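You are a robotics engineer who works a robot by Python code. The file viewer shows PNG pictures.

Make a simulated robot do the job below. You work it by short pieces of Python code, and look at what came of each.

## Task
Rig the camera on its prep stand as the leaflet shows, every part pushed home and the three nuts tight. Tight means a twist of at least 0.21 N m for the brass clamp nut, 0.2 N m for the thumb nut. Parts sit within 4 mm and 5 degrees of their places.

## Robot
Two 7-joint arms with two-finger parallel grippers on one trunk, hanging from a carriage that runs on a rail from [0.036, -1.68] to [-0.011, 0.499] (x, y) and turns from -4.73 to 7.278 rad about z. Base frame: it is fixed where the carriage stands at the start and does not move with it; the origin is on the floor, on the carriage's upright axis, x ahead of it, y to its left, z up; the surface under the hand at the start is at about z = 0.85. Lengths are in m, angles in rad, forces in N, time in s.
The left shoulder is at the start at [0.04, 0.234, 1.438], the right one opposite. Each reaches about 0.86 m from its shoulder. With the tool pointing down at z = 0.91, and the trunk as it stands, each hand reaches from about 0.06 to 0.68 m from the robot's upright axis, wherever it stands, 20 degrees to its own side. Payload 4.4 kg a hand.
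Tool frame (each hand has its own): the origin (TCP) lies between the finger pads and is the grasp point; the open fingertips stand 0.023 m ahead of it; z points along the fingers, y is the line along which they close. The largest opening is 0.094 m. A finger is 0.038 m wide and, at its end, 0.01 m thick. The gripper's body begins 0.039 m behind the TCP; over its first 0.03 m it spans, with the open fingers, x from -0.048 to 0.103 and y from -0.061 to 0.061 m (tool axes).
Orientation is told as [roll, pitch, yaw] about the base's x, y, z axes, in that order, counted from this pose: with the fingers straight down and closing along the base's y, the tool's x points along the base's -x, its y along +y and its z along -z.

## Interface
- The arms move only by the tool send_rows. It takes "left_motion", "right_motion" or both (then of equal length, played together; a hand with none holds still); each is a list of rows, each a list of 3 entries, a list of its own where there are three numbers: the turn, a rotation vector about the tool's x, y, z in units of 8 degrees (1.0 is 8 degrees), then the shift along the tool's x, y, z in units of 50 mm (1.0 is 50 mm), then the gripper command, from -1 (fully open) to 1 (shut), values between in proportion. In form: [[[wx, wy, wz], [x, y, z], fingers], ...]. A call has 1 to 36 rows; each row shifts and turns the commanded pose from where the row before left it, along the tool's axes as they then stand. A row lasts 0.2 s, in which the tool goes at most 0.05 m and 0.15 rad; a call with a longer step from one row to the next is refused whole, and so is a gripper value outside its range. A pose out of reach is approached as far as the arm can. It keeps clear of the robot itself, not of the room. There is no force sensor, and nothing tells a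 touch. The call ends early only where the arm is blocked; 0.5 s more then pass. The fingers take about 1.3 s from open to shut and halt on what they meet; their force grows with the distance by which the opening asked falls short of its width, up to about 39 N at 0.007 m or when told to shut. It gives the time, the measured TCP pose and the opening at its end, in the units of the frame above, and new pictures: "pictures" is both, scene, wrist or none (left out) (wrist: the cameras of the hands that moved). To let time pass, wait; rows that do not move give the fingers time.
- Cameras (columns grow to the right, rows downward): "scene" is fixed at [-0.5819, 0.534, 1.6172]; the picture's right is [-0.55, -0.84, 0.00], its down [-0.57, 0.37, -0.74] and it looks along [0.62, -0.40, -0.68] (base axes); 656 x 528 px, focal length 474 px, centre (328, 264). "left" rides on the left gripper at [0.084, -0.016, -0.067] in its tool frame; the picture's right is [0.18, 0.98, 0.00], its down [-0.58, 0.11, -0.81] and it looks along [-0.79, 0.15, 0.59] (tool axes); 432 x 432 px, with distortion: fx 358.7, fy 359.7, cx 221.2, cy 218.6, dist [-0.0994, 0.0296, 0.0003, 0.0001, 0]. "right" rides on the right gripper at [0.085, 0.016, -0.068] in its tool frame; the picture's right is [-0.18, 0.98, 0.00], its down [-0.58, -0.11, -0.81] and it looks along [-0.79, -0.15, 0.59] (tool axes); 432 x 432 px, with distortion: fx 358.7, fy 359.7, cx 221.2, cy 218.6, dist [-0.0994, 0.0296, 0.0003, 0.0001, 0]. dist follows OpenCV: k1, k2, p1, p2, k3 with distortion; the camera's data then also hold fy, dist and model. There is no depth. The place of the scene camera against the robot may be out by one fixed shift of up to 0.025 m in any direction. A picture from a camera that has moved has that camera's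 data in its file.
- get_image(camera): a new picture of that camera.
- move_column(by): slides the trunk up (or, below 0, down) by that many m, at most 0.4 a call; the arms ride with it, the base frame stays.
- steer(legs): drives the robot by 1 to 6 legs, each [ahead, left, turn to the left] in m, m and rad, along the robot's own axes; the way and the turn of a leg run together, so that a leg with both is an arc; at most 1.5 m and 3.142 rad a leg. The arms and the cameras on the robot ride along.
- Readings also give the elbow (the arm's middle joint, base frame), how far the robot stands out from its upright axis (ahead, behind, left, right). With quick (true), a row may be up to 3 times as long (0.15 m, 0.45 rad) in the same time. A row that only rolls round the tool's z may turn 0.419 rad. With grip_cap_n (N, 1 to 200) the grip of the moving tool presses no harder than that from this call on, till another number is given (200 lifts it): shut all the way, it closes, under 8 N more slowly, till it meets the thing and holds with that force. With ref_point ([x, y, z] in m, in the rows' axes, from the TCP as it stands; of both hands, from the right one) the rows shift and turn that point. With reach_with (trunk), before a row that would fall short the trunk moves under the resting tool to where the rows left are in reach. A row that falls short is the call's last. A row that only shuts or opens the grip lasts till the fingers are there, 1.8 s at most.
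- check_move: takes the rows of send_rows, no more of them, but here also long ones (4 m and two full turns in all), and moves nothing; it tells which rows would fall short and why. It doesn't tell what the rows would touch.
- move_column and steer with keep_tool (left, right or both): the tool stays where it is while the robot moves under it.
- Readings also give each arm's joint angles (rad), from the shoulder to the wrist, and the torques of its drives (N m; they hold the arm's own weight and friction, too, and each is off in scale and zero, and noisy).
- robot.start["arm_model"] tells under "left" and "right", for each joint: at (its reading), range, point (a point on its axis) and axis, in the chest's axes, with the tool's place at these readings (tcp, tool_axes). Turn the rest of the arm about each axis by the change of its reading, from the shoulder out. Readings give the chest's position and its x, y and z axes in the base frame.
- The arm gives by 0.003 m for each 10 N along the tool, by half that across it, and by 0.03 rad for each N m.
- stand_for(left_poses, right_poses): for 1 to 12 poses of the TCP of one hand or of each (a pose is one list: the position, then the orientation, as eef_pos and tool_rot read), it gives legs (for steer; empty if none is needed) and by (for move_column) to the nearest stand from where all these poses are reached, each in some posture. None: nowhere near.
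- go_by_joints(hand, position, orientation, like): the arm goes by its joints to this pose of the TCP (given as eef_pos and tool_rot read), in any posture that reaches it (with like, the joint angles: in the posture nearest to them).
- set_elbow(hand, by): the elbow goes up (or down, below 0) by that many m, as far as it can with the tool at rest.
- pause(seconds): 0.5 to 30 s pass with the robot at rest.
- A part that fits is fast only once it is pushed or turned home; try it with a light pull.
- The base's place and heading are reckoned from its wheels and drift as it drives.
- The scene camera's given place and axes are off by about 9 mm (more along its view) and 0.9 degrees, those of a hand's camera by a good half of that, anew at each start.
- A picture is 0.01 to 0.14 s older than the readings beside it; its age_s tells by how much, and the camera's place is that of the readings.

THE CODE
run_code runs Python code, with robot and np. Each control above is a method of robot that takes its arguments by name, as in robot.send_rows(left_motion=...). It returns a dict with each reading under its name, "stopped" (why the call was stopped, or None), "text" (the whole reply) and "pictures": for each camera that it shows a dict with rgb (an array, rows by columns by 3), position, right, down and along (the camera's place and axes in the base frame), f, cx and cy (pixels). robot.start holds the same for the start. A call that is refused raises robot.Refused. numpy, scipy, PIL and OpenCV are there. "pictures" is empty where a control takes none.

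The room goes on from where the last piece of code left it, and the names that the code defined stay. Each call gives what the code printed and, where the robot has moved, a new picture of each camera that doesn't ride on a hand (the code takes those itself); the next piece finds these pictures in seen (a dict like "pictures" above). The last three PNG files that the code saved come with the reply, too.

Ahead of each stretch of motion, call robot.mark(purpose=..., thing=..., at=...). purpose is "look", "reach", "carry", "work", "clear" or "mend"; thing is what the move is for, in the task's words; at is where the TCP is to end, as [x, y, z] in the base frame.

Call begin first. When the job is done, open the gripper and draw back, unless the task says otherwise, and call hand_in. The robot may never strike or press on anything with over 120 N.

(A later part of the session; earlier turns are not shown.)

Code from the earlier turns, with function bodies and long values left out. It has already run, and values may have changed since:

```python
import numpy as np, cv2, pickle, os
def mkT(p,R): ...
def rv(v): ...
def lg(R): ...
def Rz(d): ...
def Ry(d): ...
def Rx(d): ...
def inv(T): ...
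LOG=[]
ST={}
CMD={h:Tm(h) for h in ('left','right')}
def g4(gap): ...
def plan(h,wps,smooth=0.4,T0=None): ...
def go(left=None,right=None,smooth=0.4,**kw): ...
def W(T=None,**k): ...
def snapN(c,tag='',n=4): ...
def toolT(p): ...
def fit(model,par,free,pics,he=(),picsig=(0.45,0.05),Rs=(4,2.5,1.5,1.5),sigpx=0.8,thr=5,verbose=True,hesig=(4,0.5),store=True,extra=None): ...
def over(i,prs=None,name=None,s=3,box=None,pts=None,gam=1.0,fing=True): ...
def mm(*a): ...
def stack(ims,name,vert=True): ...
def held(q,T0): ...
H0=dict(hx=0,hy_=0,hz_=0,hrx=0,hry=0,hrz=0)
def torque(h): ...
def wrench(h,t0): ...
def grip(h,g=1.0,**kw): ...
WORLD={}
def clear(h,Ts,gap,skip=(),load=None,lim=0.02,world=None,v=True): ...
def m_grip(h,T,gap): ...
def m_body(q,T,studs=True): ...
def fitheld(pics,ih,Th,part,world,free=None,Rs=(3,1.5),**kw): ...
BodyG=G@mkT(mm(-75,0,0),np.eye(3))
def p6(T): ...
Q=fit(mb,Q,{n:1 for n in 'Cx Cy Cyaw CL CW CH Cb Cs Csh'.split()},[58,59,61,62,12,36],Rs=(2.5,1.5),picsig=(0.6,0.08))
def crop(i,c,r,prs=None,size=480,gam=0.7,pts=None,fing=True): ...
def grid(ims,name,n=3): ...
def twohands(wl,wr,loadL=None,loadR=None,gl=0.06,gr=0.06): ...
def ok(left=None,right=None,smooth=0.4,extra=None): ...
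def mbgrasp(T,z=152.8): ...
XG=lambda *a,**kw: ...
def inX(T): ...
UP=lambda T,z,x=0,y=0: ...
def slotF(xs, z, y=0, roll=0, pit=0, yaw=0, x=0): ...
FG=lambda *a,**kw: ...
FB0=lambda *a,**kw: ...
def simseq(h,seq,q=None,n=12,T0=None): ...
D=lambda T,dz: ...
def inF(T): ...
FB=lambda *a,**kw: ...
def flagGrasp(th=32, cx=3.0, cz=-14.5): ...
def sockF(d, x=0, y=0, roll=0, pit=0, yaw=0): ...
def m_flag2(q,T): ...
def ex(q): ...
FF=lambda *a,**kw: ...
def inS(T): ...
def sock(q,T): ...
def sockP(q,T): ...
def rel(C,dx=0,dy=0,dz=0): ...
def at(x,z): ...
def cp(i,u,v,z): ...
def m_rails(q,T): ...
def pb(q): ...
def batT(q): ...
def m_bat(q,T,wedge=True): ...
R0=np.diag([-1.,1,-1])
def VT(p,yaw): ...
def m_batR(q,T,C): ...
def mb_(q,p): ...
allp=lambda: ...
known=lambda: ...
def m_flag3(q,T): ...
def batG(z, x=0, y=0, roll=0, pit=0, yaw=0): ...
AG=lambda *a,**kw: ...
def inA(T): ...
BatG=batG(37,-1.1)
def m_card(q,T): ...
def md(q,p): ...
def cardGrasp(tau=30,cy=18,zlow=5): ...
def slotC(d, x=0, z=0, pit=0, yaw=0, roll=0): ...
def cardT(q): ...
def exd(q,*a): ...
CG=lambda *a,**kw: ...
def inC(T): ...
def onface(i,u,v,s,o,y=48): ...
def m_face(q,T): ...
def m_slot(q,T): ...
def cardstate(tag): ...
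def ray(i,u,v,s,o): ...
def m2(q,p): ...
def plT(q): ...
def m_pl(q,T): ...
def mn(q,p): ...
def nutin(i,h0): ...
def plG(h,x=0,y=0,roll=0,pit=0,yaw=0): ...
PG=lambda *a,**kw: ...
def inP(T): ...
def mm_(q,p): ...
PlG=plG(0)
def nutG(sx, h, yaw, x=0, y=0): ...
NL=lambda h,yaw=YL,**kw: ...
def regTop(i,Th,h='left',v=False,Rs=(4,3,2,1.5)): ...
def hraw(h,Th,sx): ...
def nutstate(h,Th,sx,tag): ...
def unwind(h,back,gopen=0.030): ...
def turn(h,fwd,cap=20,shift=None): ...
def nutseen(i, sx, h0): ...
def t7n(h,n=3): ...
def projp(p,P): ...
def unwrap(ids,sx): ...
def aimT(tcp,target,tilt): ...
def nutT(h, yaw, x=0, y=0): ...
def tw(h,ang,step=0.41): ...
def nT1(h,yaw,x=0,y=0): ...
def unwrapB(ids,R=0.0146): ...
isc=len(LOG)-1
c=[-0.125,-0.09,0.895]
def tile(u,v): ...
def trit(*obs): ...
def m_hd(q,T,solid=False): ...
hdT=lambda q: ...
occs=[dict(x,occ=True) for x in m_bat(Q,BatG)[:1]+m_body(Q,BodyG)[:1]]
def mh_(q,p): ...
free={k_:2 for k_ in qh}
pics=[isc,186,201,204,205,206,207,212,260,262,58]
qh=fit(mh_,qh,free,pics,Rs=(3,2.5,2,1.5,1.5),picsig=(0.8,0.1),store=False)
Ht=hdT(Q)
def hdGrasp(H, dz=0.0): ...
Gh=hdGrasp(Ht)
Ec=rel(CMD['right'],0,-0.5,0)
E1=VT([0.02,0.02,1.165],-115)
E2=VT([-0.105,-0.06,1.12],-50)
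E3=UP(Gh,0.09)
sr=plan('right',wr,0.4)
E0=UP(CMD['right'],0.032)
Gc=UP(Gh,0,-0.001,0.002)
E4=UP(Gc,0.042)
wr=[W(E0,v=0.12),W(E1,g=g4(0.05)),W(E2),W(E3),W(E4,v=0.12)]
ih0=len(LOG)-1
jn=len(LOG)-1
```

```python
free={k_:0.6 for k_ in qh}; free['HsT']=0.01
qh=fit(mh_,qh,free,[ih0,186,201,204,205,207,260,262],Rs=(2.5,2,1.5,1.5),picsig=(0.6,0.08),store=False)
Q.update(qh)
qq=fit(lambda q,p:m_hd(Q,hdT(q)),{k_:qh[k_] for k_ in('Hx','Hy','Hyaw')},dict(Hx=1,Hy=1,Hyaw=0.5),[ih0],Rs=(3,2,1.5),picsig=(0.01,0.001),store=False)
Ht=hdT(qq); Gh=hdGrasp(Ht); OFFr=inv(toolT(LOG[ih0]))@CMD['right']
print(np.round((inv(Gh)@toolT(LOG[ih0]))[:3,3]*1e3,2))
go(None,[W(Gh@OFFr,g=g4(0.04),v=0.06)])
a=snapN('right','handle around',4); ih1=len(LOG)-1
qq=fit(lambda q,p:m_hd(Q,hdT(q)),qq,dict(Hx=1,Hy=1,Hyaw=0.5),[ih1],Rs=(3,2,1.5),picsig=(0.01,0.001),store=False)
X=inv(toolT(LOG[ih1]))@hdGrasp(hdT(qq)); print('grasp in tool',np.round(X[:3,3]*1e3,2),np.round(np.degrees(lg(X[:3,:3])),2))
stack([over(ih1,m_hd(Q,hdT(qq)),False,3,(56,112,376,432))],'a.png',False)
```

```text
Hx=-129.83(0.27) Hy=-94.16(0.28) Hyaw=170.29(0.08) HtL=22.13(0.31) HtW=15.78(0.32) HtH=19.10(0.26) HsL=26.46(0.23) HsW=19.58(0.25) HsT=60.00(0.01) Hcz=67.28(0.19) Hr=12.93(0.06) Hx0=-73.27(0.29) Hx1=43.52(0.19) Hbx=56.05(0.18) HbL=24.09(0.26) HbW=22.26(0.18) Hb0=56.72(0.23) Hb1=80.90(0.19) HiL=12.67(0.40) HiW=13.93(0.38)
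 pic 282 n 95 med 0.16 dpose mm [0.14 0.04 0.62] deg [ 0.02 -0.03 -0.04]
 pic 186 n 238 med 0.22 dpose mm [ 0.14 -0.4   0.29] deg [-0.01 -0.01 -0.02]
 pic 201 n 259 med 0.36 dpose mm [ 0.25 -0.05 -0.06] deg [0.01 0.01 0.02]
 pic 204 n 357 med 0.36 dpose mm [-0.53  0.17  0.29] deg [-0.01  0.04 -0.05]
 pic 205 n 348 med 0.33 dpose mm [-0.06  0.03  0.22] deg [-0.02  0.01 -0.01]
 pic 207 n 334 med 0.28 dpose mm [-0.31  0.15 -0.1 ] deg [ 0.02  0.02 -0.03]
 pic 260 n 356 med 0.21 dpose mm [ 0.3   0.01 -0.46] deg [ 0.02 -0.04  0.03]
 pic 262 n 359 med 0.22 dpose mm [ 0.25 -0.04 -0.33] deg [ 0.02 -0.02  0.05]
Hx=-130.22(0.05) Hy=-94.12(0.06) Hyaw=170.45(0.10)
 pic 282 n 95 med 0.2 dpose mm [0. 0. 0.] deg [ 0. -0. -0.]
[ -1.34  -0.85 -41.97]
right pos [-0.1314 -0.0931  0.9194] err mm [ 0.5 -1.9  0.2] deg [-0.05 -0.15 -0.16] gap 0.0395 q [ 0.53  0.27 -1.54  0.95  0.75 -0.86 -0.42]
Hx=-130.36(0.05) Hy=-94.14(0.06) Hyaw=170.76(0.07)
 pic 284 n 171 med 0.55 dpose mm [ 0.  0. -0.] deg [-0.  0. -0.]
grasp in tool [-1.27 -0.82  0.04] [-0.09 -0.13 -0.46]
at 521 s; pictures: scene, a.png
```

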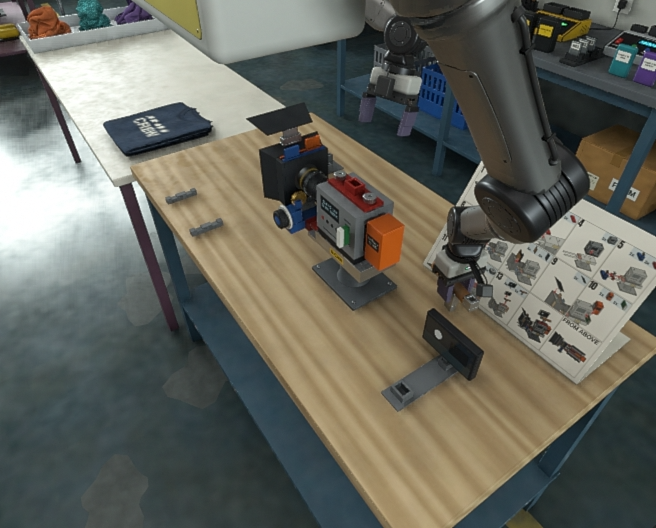

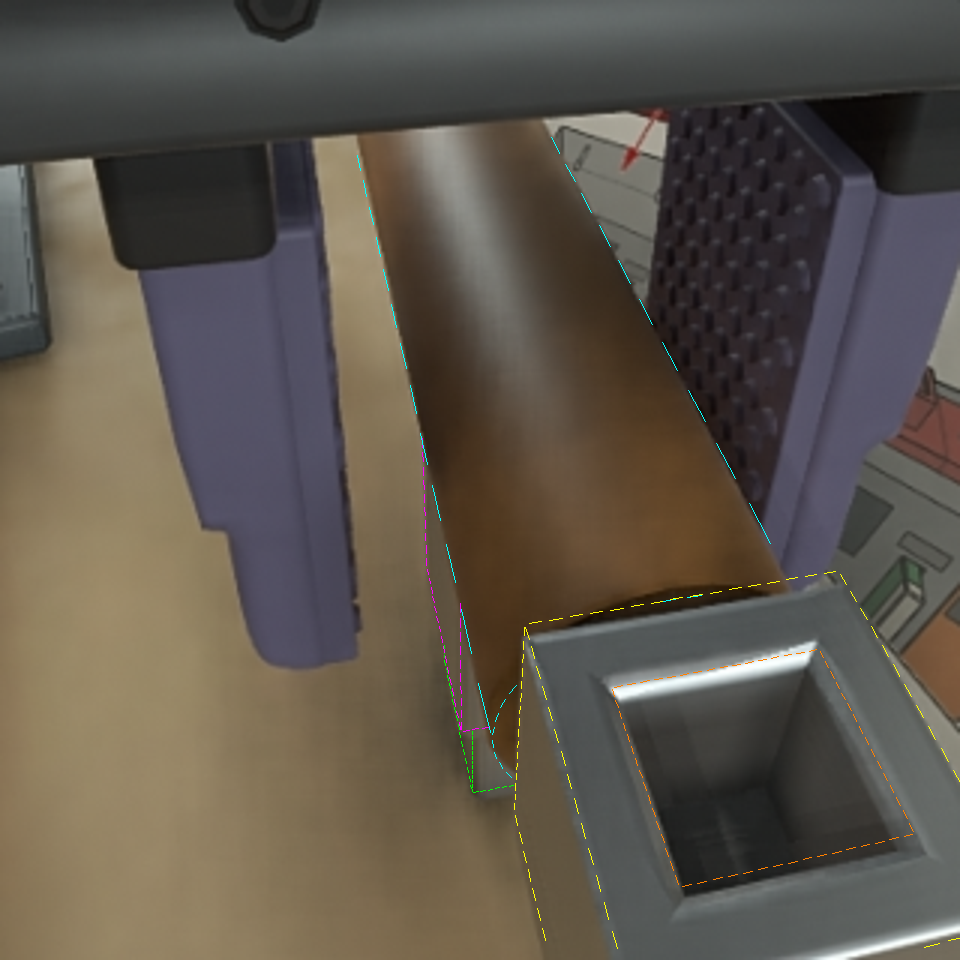

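```python
T=CMD['right']@mkT(mm(-0.5,-0.8,0),rv([0,0,np.radians(-0.3)]))
go(None,[W(T,g=g4(0.031),t=0.4)],grip_cap_n=200)
grip('right',1.0,grip_cap_n=200)
a=snapN('right','handle grip',6); ih2=len(LOG)-1
def hfree(q): return hdT(q)@mkT([0,0,0],Rx(q['rx'])@Ry(q['ry']))
free={k_:0.3 for k_ in qh}; free['HsT']=0.01; free['HiL']=2; free['HiW']=2; free['Hbx']=0.6; free['HbL']=1; free['HbW']=1; free['Hb1']=0.6
qh2=fit(mh_,{**qh,**qq},free,[ih1,ih0,186,201,204,205,260,262],Rs=(5,3,2,1.5),picsig=(0.5,0.07),store=False)
stack([over(ih1,m_hd(qh2,hdT(qh2)),False,4,(140,192,380,432)),over(ih2,m_hd(qh2,hdT(qh2)),False,4,(140,192,380,432))],'a.png',False)
```

```text
right pos [-0.1282 -0.0948  0.9197] err mm [ 3.3 -2.7  0.5] deg [-0.01 -0.27  0.06] gap 0.0304 q [ 0.54  0.26 -1.54  0.94  0.75 -0.86 -0.43]
right gap 0.0249
Hx=-130.28(0.19) Hy=-94.12(0.19) Hyaw=170.42(0.07) HtL=22.12(0.24) HtW=15.84(0.20) HtH=19.02(0.22) HsL=26.42(0.21) HsW=19.68(0.16) HsT=60.00(0.01) Hcz=67.25(0.16) Hr=12.93(0.05) Hx0=-73.15(0.23) Hx1=43.66(0.15) Hbx=55.71(0.15) HbL=22.89(0.11) HbW=22.65(0.10) Hb0=56.66(0.19) Hb1=81.03(0.16) HiL=13.28(0.08) HiW=13.09(0.09)
 pic 284 n 222 med 0.18 dpose mm [0.66 0.   0.28] deg [-0.03  0.01 -0.03]
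 pic 282 n 98 med 0.18 dpose mm [-0.4   0.12  0.41] deg [ 0.01 -0.03 -0.02]
 pic 186 n 272 med 0.22 dpose mm [ 0.22 -0.44  0.33] deg [-0.02 -0.01 -0.02]
 pic 201 n 254 med 0.38 dpose mm [-0.08  0.08 -0.08] deg [ 0.01  0.01 -0.01]
 pic 204 n 357 med 0.29 dpose mm [-0.76  0.27  0.32] deg [-0.01  0.06 -0.08]
 pic 205 n 352 med 0.29 dpose mm [-0.26  0.09  0.22] deg [-0.01  0.03 -0.03]
 pic 260 n 352 med 0.34 dpose mm [ 0.22  0.06 -0.38] deg [ 0.02 -0.03  0.03]
 pic 262 n 356 med 0.29 dpose mm [ 0.2  -0.05 -0.36] deg [ 0.02 -0.02  0.05]
at 524 s; pictures: scene, a.png
```

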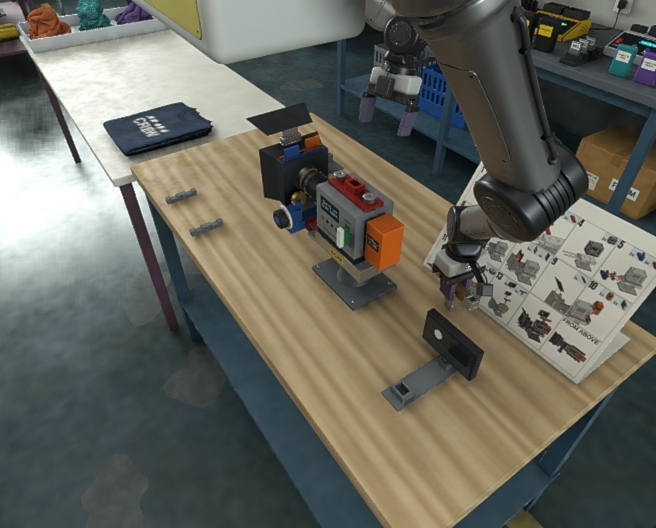

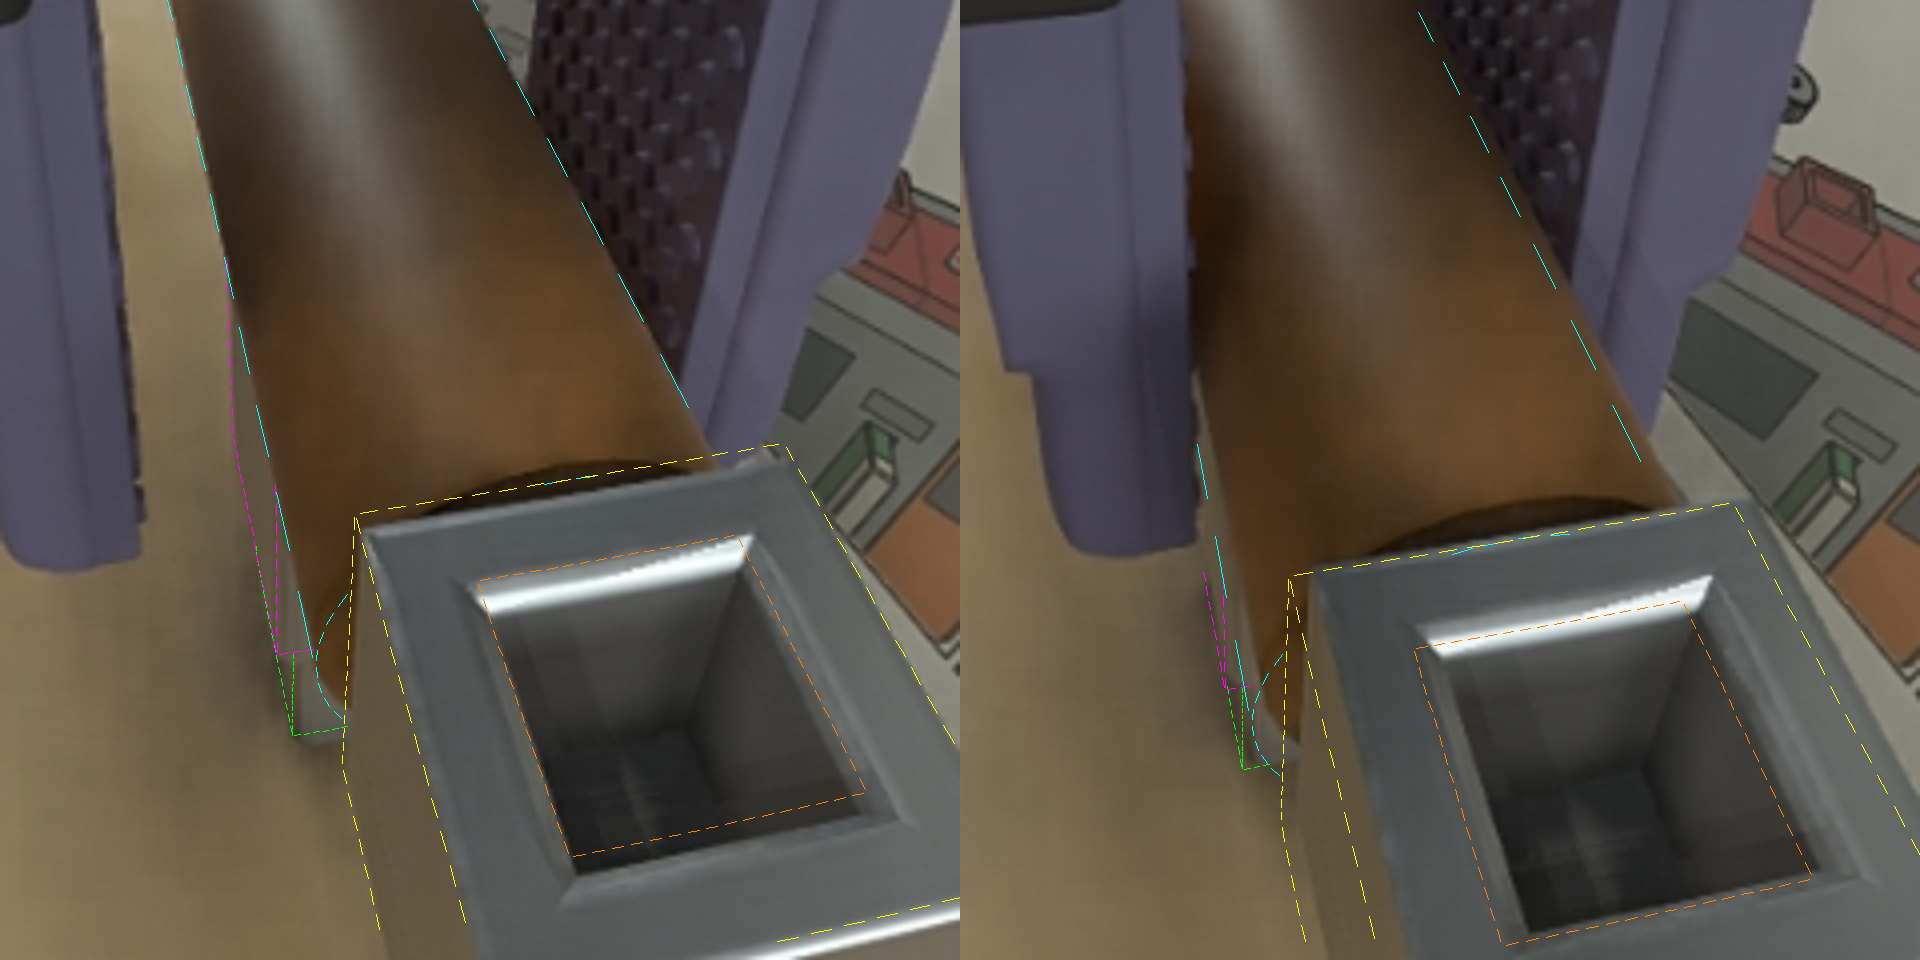

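```python
Q.update(qh2); Ht=hdT(Q)
ThH=inv(toolT(LOG[ih2]))@Ht
ThH=fitheld([ih2],ih2,ThH,lambda T:m_hd(Q,T),[],free=dict(hx=1,hy_=1.5,hz_=0.3,hrx=1,hry=0.3,hrz=0.6),Rs=(7,5,3,2,1.5),picsig=(0.01,0.001),store=False)
print(np.round(ThH[:3,3]*1e3,2),np.round(np.degrees(lg((inv(hdGrasp(np.eye(4)))[:3,:3]).T@ThH[:3,:3])),2))
im1=over(ih2,m_hd(Q,toolT(LOG[ih2])@ThH),False,4,(140,192,380,432))
def HG(h,x=0,y=0): return PlG@mkT(mm(x,y,Q['PH']+h),np.eye(3))   # handle frame: tongue's end h above the socket's top
def inH(T):
    X=inv(HG(0))@T; return np.round(X[:3,3]*1e3,2),np.round(np.degrees(lg(X[:3,:3])),2)
print(p6(PlG))
SH=HG(9)@inv(ThH); print(p6(SH))
c0=CMD['right']
F1=UP(c0,0.05); F2=VT([-0.125,-0.075,1.09],-35); F3=VT([-0.085,-0.035,1.20],-95); F4=VT([0.03,0.02,1.215],-160); SHc=UP(SH,0,-0.0015,0.003)
wr=[W(F1,v=0.15),W(F2),W(F3),W(F4),W(UP(SHc,0.015)),W(SHc,v=0.07)]
print(ok(None,wr,extra=[UP(SHc,-0.03)])); print(simseq('right',[F1,F2,F3,F4,SHc]))
sr=plan('right',wr,0.4); print(len(sr))
clear('right',[t for t,g in sr][2:],0.025,lim=0.04,skip=('handle',),load=m_hd(Q,ThH,True))
twohands(None,wr,gl=0.09,gr=0.025,loadR=m_hd(Q,ThH,True))
im1.save('a.png')
```

```text
hx=0.02(0.22) hy_=0.36(0.11) hz_=0.20(0.13) hrx=-0.40(0.12) hry=-0.12(0.13) hrz=0.13(0.13)
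 pic 285 n 181 med 0.14 dpose mm [ 0. -0.  0.] deg [ 0.  0. -0.]
[ 1.6   0.49 69.74] [-0.48 -0.08 -0.18]
[0.07428426022607984, 0.0306989444142866, 1.084925461991463, -3.141592653589793, 0.0, -3.1198791026597394]
[0.07277607858152818, 0.030561046338129706, 1.188758578004851, -0.008418330562327103, -0.001333849065067838, -3.116727971234087]
(True, 'every row is in reach')
[-0.132 -0.092  0.969] [ 0.57  0.39 -1.54  1.23  0.71 -1.   -0.31] err 0.0
[-0.125 -0.075  1.09 ] [ 0.57  0.54 -1.39  1.72  0.67 -1.35  0.24] err 0.0
[-0.085 -0.035  1.2  ] [ 0.41  0.46 -1.11  2.07  0.58 -1.8   1.31] err 0.0
[0.03  0.02  1.215] [ 0.21  0.09 -1.07  2.01  0.26 -2.01  2.39] err 3.24
[0.071 0.034 1.189] [ 0.12 -0.03 -1.05  1.87  0.1  -1.96  2.63] err 1.12
[ 0.1186 -0.0259 -1.0538  1.872   0.1046 -1.9568  2.6332]
27
  clear: LOAD/plate 9.0, LOAD/nut2 29.3, LOAD/nut1 31.9, LOAD/body 34.1
hands apart [100, 100, 100, 100, 100, 100, 100, 100, 100, 100, 100, 100, 100, 100, 100, 100, 100, 100, 99.0, 94.5, 88.1, 81.8, 74.8, 68.4, 63.3, 60.9, 60.6]
at 524 s; pictures: scene, a.png
```

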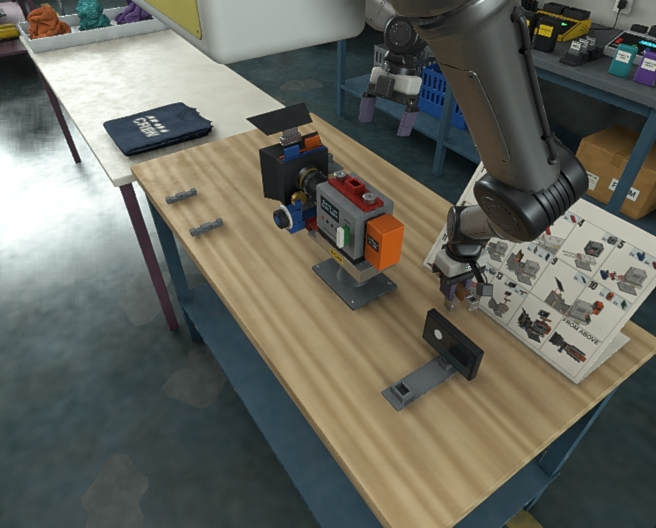

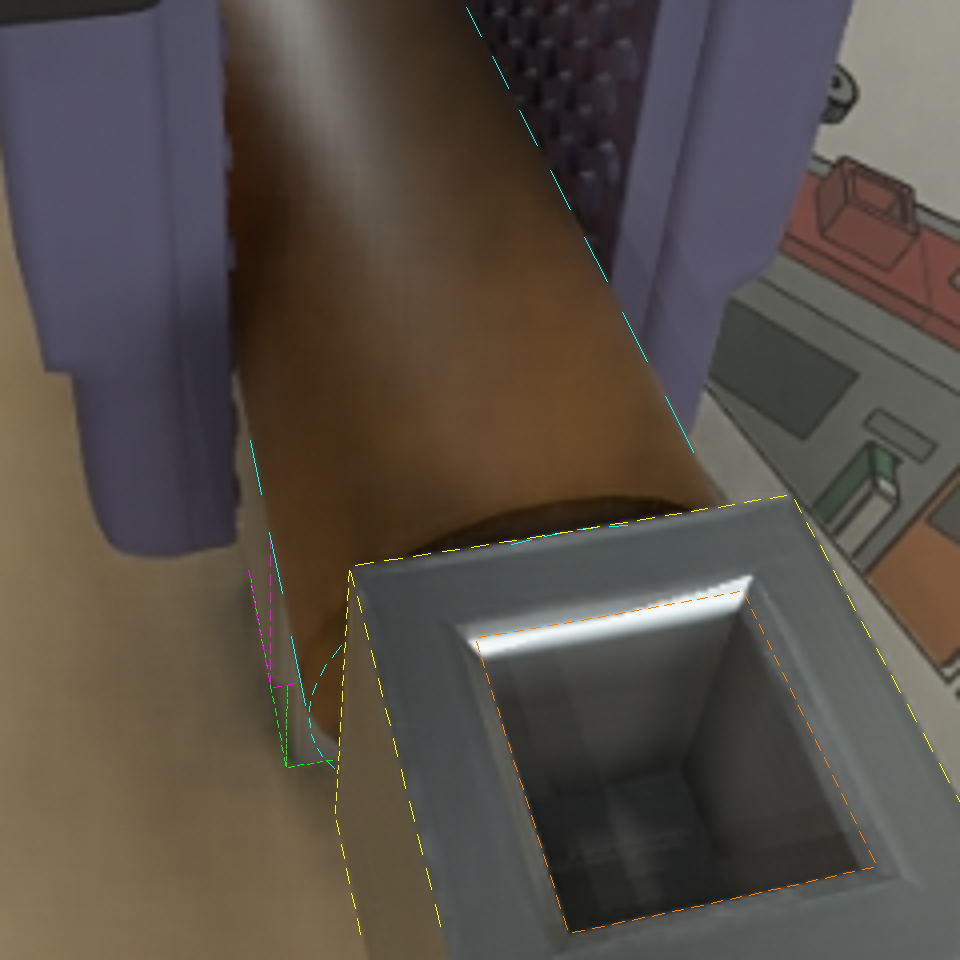

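```python
F2=VT([-0.125,-0.07,1.09],15); F3=VT([-0.095,-0.02,1.195],85); F4=VT([0.01,0.03,1.215],160)
wr=[W(F1,v=0.15),W(F2),W(F3),W(F4),W(UP(SHc,0.015)),W(SHc,v=0.07)]
print(ok(None,wr,extra=[UP(SHc,-0.03)])); print(simseq('right',[F1,F2,F3,F4,SHc]))
sr=plan('right',wr,0.4); print(len(sr))
clear('right',[t for t,g in sr][2:],0.025,lim=0.05,skip=('handle',),load=m_hd(Q,ThH,True))
twohands(None,wr,gl=0.09,gr=0.025,loadR=m_hd(Q,ThH,True))
```

```text
(True, 'every row is in reach')
[-0.132 -0.092  0.969] [ 0.57  0.39 -1.54  1.23  0.71 -1.   -0.31] err 0.0
[-0.125 -0.07   1.09 ] [ 0.73  0.56 -1.62  1.74  0.75 -1.25 -0.49] err 0.0
[-0.095 -0.02   1.195] [ 1.03  0.54 -1.88  2.1   0.86 -1.35 -1.34] err 0.0
[0.01  0.03  1.215] [ 1.22  0.14 -2.08  2.07  0.97 -1.29 -2.26] err 0.0
[0.071 0.034 1.189] [ 1.21 -0.05 -2.13  1.87  1.04 -1.21 -2.62] err 0.0
[ 1.2085 -0.0494 -2.1267  1.8719  1.0408 -1.2079 -2.6179]
30
  clear: LOAD/plate 9.0, LOAD/nut2 29.3, LOAD/battery 30.2, LOAD/nut1 31.9, LOAD/body 34.1
hands apart [100, 100, 100, 100, 100, 100, 100, 100, 100, 100, 100, 100, 100, 100, 100, 100, 100, 100, 100, 79.0, 63.3, 57.5, 50.6, 50.8, 45.0, 48.9, 55.9, 64.1, 60.9, 60.6]
at 524 s; pictures: scene
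```

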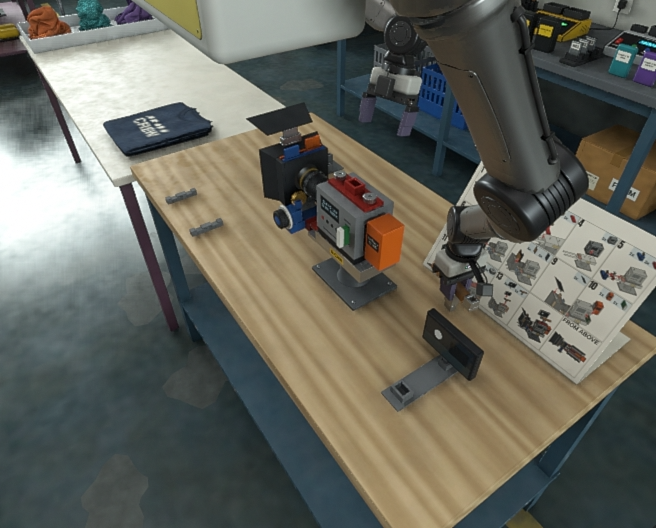

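```python
robot.mark(purpose='carry',thing='top handle',at=[float(x) for x in (HG(-17.7)@inv(ThH))[:3,3]])
go(None,wr)
t0=torque('right')
a=snapN('right','handle stage',5); is1=len(LOG)-1
b=snapN('left','handle stage',8); js1=len(LOG)-1
top=lambda: m_pl(Q,PlG)+m_body(Q,BodyG)+WORLD['nut1']+WORLD['nut2']
Hn=toolT(LOG[is1])@ThH; print(inH(Hn))
pr=top()+m_hd(Q,Hn)
stack([over(is1,pr,False,3,(56,112,376,432)),over(js1,pr,False,5,(90,130,282,322))],'a.png',False)
```

```text
right pos [0.0732 0.0321 1.1888] err mm [ 1.9 -1.5  0. ] deg [ 0.08  0.33 -0.19] gap 0.0249 q [ 1.23 -0.07 -2.15  1.86  1.06 -1.18 -2.61]
(array([0.11, 1.58, 8.95]), array([ 0.02,  0.25, -0.22]))
at 530 s; pictures: scene, a.png
```

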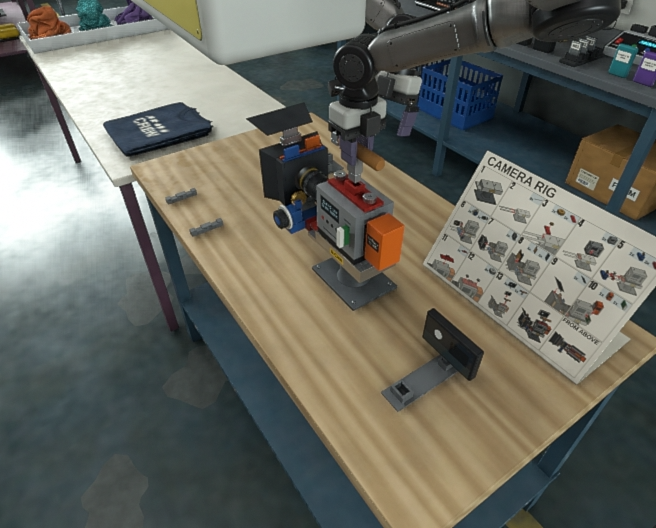

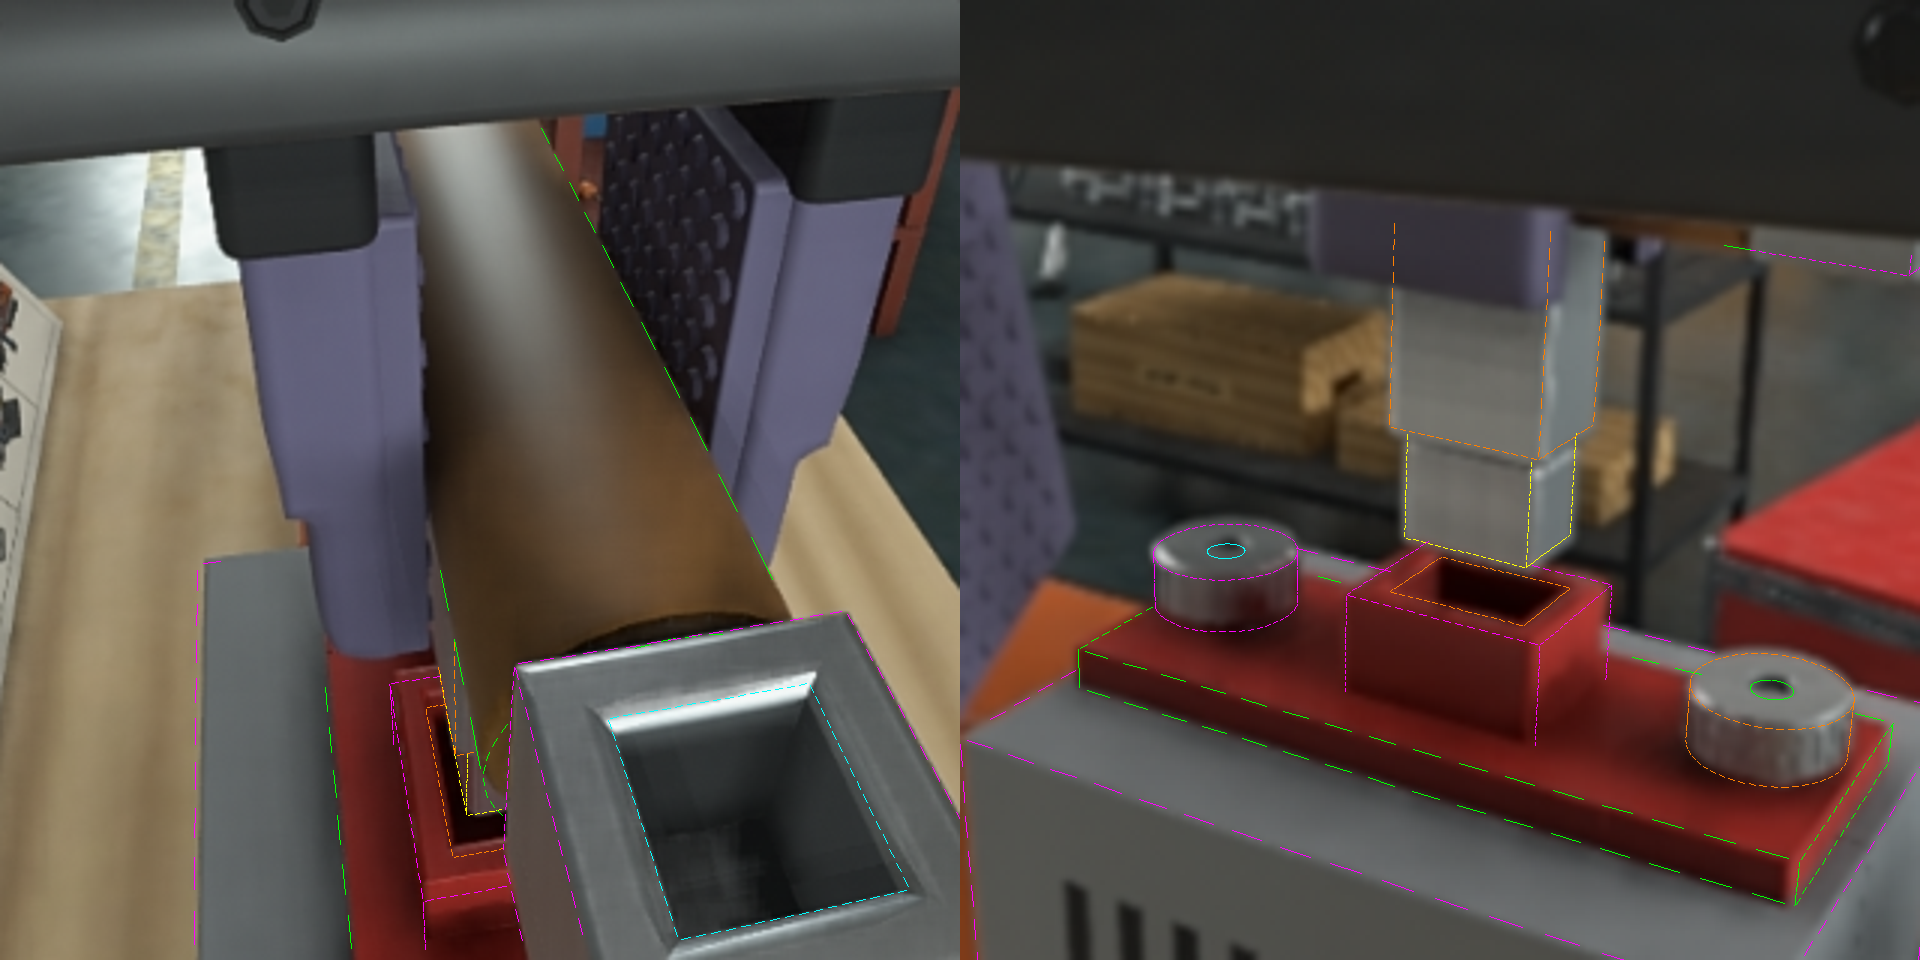

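```python
def hstate(ir,il,Th,v=True,Rs=(3,2,1.5)):
    def m(q,p):
        Tt=p['all'][ir]
        o=m_hd(Q,Tt@held(q,Th))+m_pl(Q,PlG)+m_body(Q,BodyG)+[dict(x,occ=True) for x in WORLD['nut1'][:1]+WORLD['nut2'][:1]]
        if p['cam']=='left': o+=[dict(x,occ=True) for x in m_grip('right',Tt,0.025)]
        return o
    q=fit(m,{**H0},dict(hx=.4,hy_=.3,hz_=.4,hrx=.4,hry=.3,hrz=.3),[ir,il],Rs=Rs,picsig=(0.9,0.1),verbose=v)
    T=held(q,Th); Hn=toolT(LOG[ir])@T; print('handle',inH(Hn)); return T,Hn
ThH,Hn=hstate(is1,js1,ThH)
pr=top()+m_hd(Q,Hn)
stack([over(is1,pr,False,8,(150,312,270,432)),over(js1,pr,False,10,(150,190,246,286))],'a.png',False)
```

```text
hx=0.04(0.17) hy_=-0.05(0.08) hz_=0.00(0.12) hrx=-0.06(0.09) hry=-0.01(0.11) hrz=0.03(0.11)
 pic 286 n 269 med 0.24 dpose mm [ 1.2  -0.62 -0.59] deg [-0.01  0.03  0.02]
 pic 287 n 578 med 0.42 dpose mm [0.69 0.42 0.02] deg [-0.03 -0.03  0.09]
handle (array([1.3 , 0.87, 8.36]), array([-0.05,  0.26, -0.16]))
at 530 s; pictures: a.png
```

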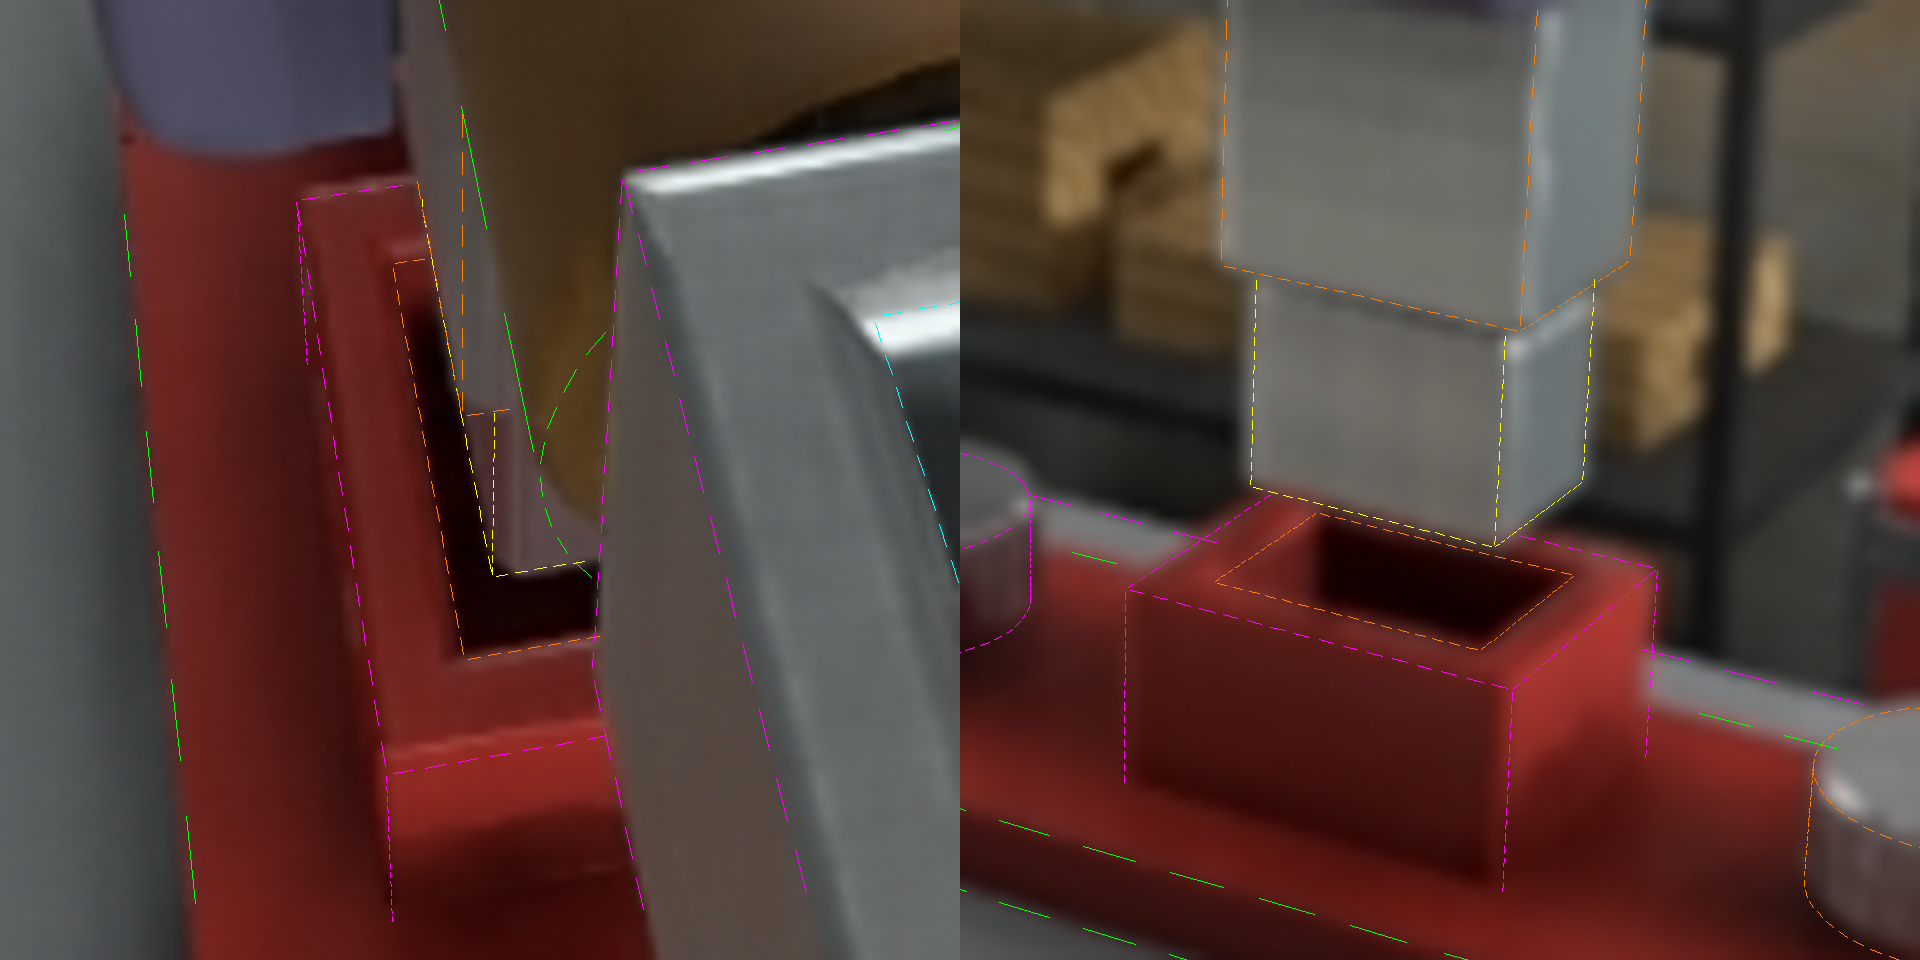

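```python
C=rel(CMD['right'],-1.6,-1.1,-6.0)
go(None,[W(C,t=0.6)],smooth=0.2)
t0=torque('right')
a=snapN('right','handle near',5); is2=len(LOG)-1
b=snapN('left','handle near',8); js2=len(LOG)-1
ThH,Hn=hstate(is2,js2,ThH)
pr=top()+m_hd(Q,Hn)
stack([over(is2,pr,False,8,(150,312,270,432)),over(js2,pr,False,10,(150,190,246,286))],'a.png',False)
```

```text
right pos [0.0704 0.0299 1.1824] err mm [ 0.7 -2.5 -0.4] deg [ 0.08  0.33 -0.19] gap 0.0249 q [ 1.22 -0.06 -2.15  1.85  1.05 -1.17 -2.62]
hx=0.07(0.16) hy_=0.02(0.08) hz_=-0.01(0.12) hrx=0.02(0.09) hry=-0.04(0.10) hrz=0.01(0.10)
 pic 288 n 242 med 0.21 dpose mm [ 1.52 -0.41 -0.23] deg [-0.02  0.01  0.04]
 pic 289 n 566 med 0.39 dpose mm [0.75 0.32 0.22] deg [-0.04 -0.03  0.08]
handle (array([-1.03, -1.14,  2.21]), array([-0.01,  0.26, -0.13]))
at 531 s; pictures: scene, a.png
```

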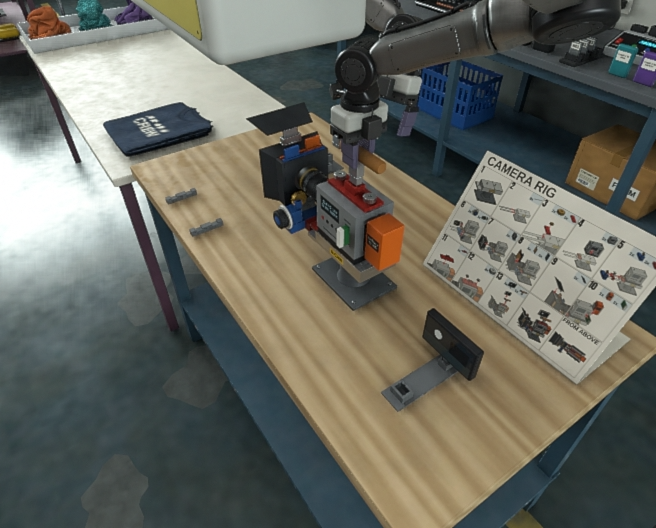

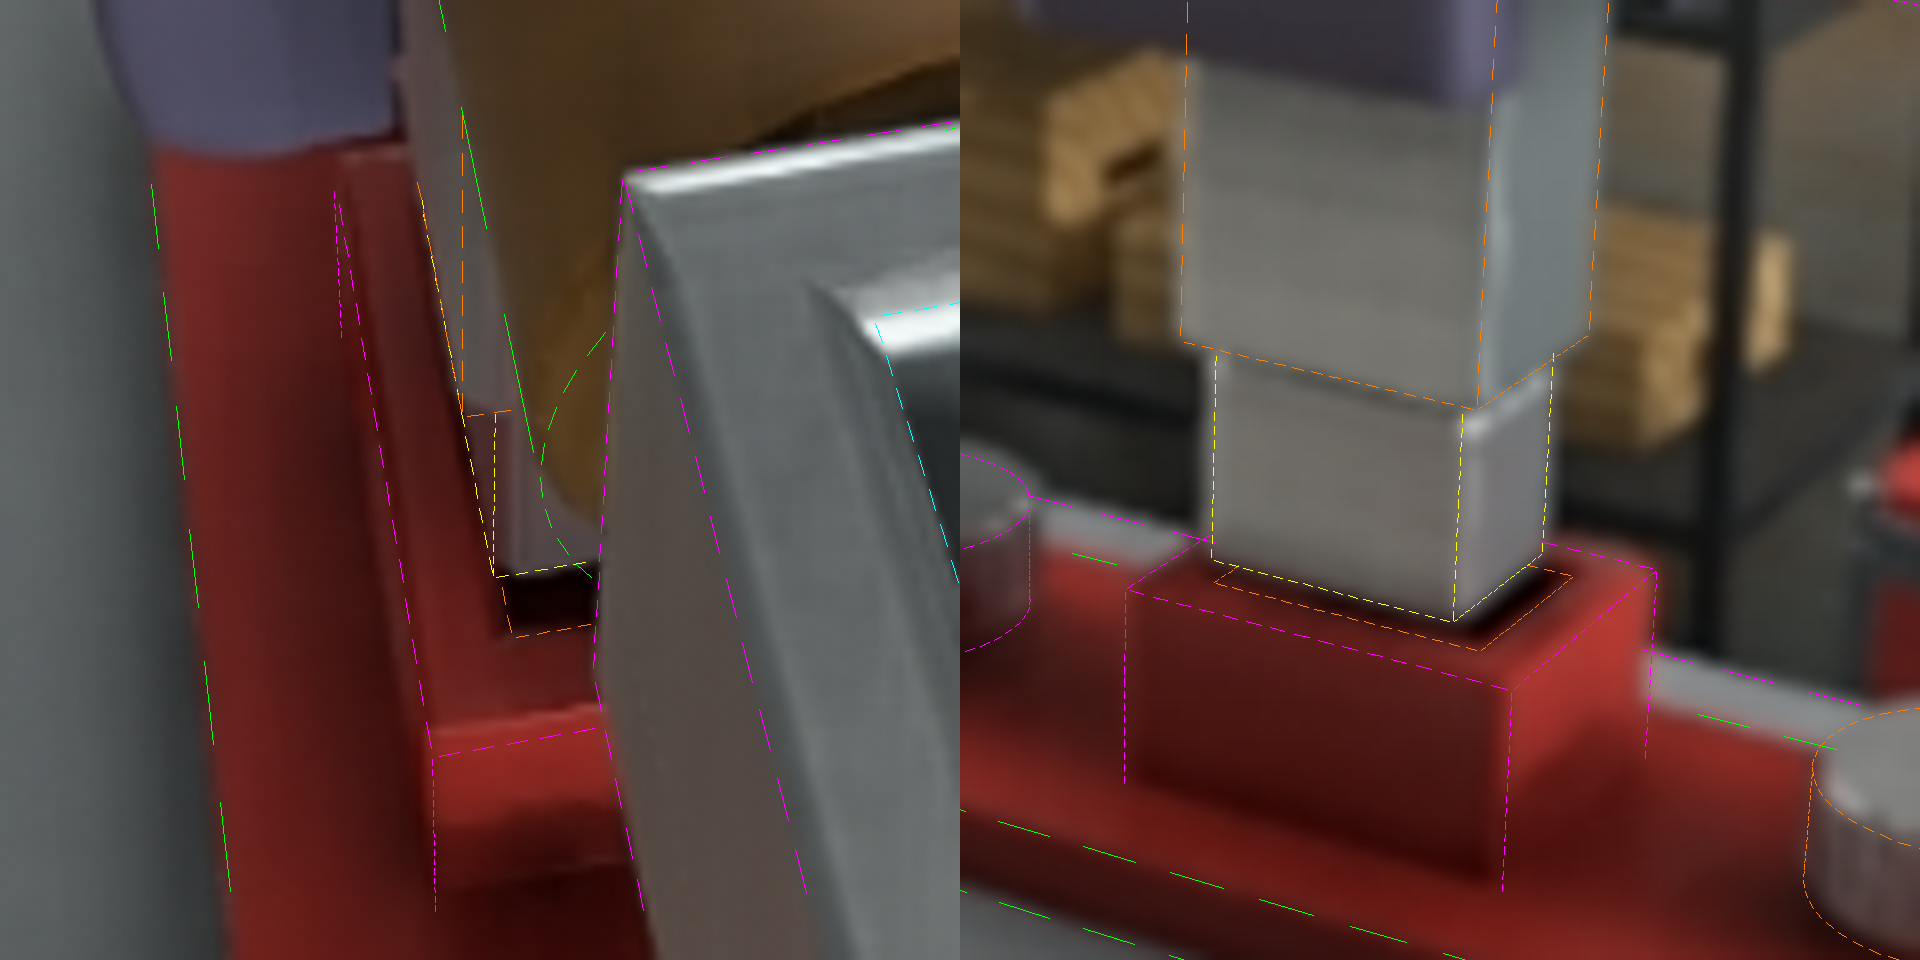

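```python
C1=rel(CMD['right'],0.8,0.9,-1.2); C2=rel(C1,0,0,-5.5)
go(None,[W(C1,t=0.3),W(C2,t=0.6)],smooth=0.1)
print('wrench',wrench('right',t0))
a=snapN('right','handle dip',4); is3=len(LOG)-1
b=snapN('left','handle dip',6); js3=len(LOG)-1
ThH3,Hn=hstate(is3,js3,ThH)
pr=top()+m_hd(Q,Hn)
stack([over(is3,pr,False,8,(150,312,270,432)),over(js3,pr,False,10,(150,190,246,286))],'a.png',False)
```

```text
right pos [0.0723 0.0299 1.1759] err mm [ 1.8 -3.4 -0.2] deg [ 0.03  0.27 -0.3 ] gap 0.0249 q [ 1.21 -0.07 -2.16  1.83  1.05 -1.17 -2.62]
wrench [-0.36 -0.95 -1.73  0.18 -0.25  0.01]
hx=-0.13(0.18) hy_=-0.03(0.11) hz_=0.07(0.12) hrx=-0.02(0.11) hry=0.09(0.11) hrz=0.01(0.10)
 pic 290 n 232 med 0.23 dpose mm [1.21 0.09 0.11] deg [-0.01  0.02  0.03]
 pic 291 n 549 med 0.38 dpose mm [ 0.87  0.57 -0.49] deg [-0.03 -0.03  0.08]
handle (array([ 0.39, -0.21, -3.52]), array([-0.06,  0.36, -0.22]))
at 533 s; pictures: scene, a.png
```

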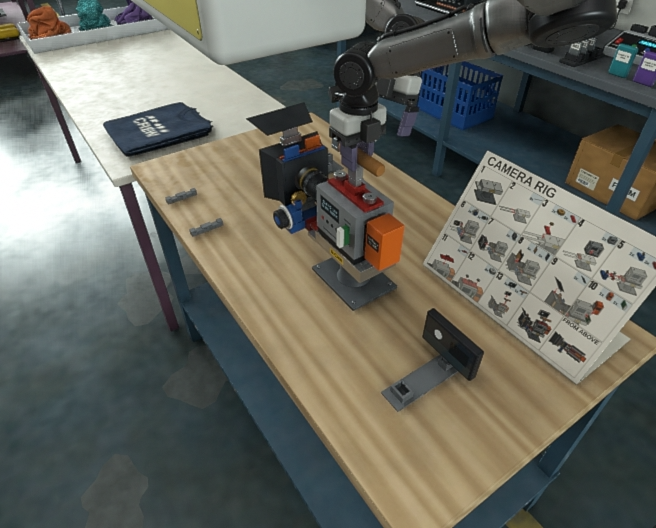

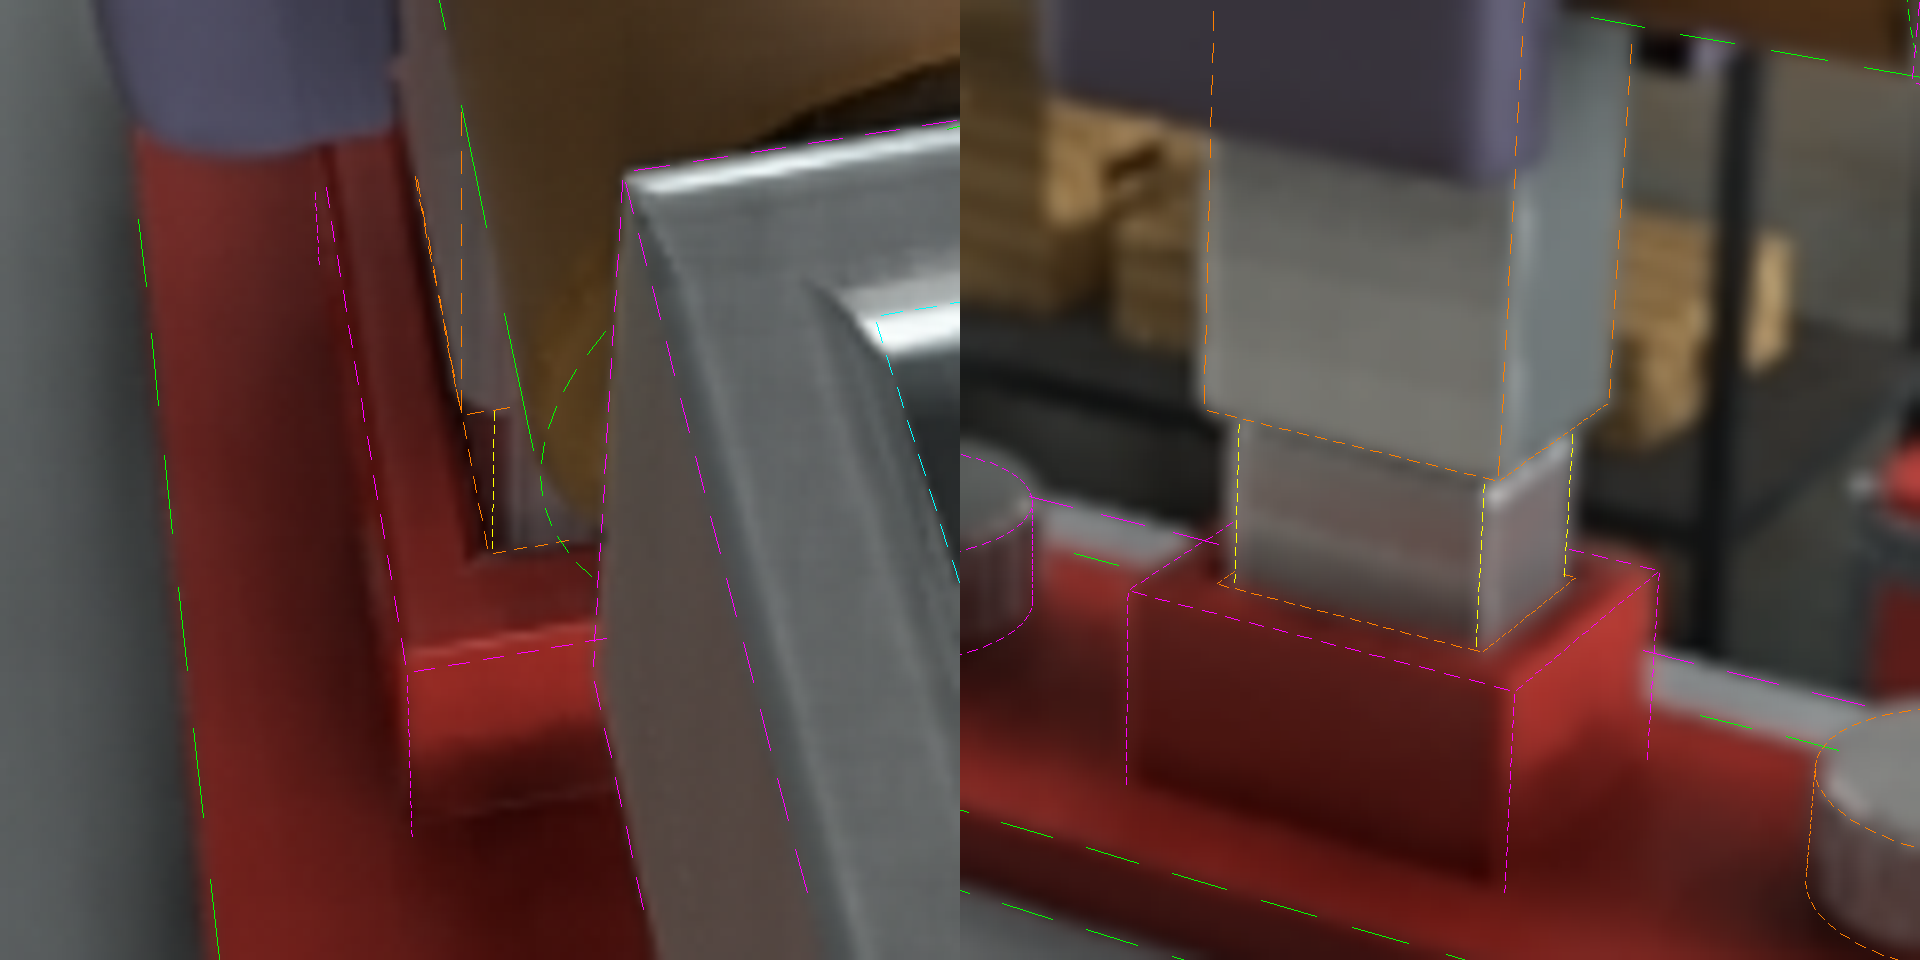

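```python
robot.mark(purpose='work',thing='top handle',at=[float(x) for x in (HG(-18)@inv(ThH))[:3,3]])
C3=rel(CMD['right'],-0.2,0,-19.5)
go(None,[W(C3,v=0.025)],smooth=0.2)
print('wrench',wrench('right',t0))
a=snapN('right','handle in',4); is4=len(LOG)-1
b=snapN('left','handle in',6); js4=len(LOG)-1
ThH4,Hn=hstate(is4,js4,ThH)
pr=top()+m_hd(Q,Hn)
stack([over(is4,pr,False,3,(56,112,376,432)),over(js4,pr,False,5,(110,130,302,322))],'a.png',False)
```

```text
right pos [0.0716 0.0306 1.1635] err mm [ 1.3 -2.7  6.9] deg [-0.2  -0.02 -0.24] gap 0.0249 q [ 1.19 -0.07 -2.18  1.8   1.02 -1.15 -2.62]
wrench [  7.67  -4.25 -22.06   0.48   0.44   0.18]
hx=-0.05(0.20) hy_=-0.10(0.12) hz_=0.09(0.13) hrx=-0.10(0.11) hry=0.00(0.12) hrz=0.05(0.10)
 pic 292 n 192 med 0.2 dpose mm [ 0.93 -0.03 -0.36] deg [-0.    0.01  0.03]
 pic 293 n 611 med 0.42 dpose mm [ 0.5  -0.25 -0.29] deg [-0.07 -0.02  0.09]
handle (array([  0.13,  -0.22, -16.55]), array([-0.27, -0.11, -0.17]))
at 534 s; pictures: scene, a.png
```

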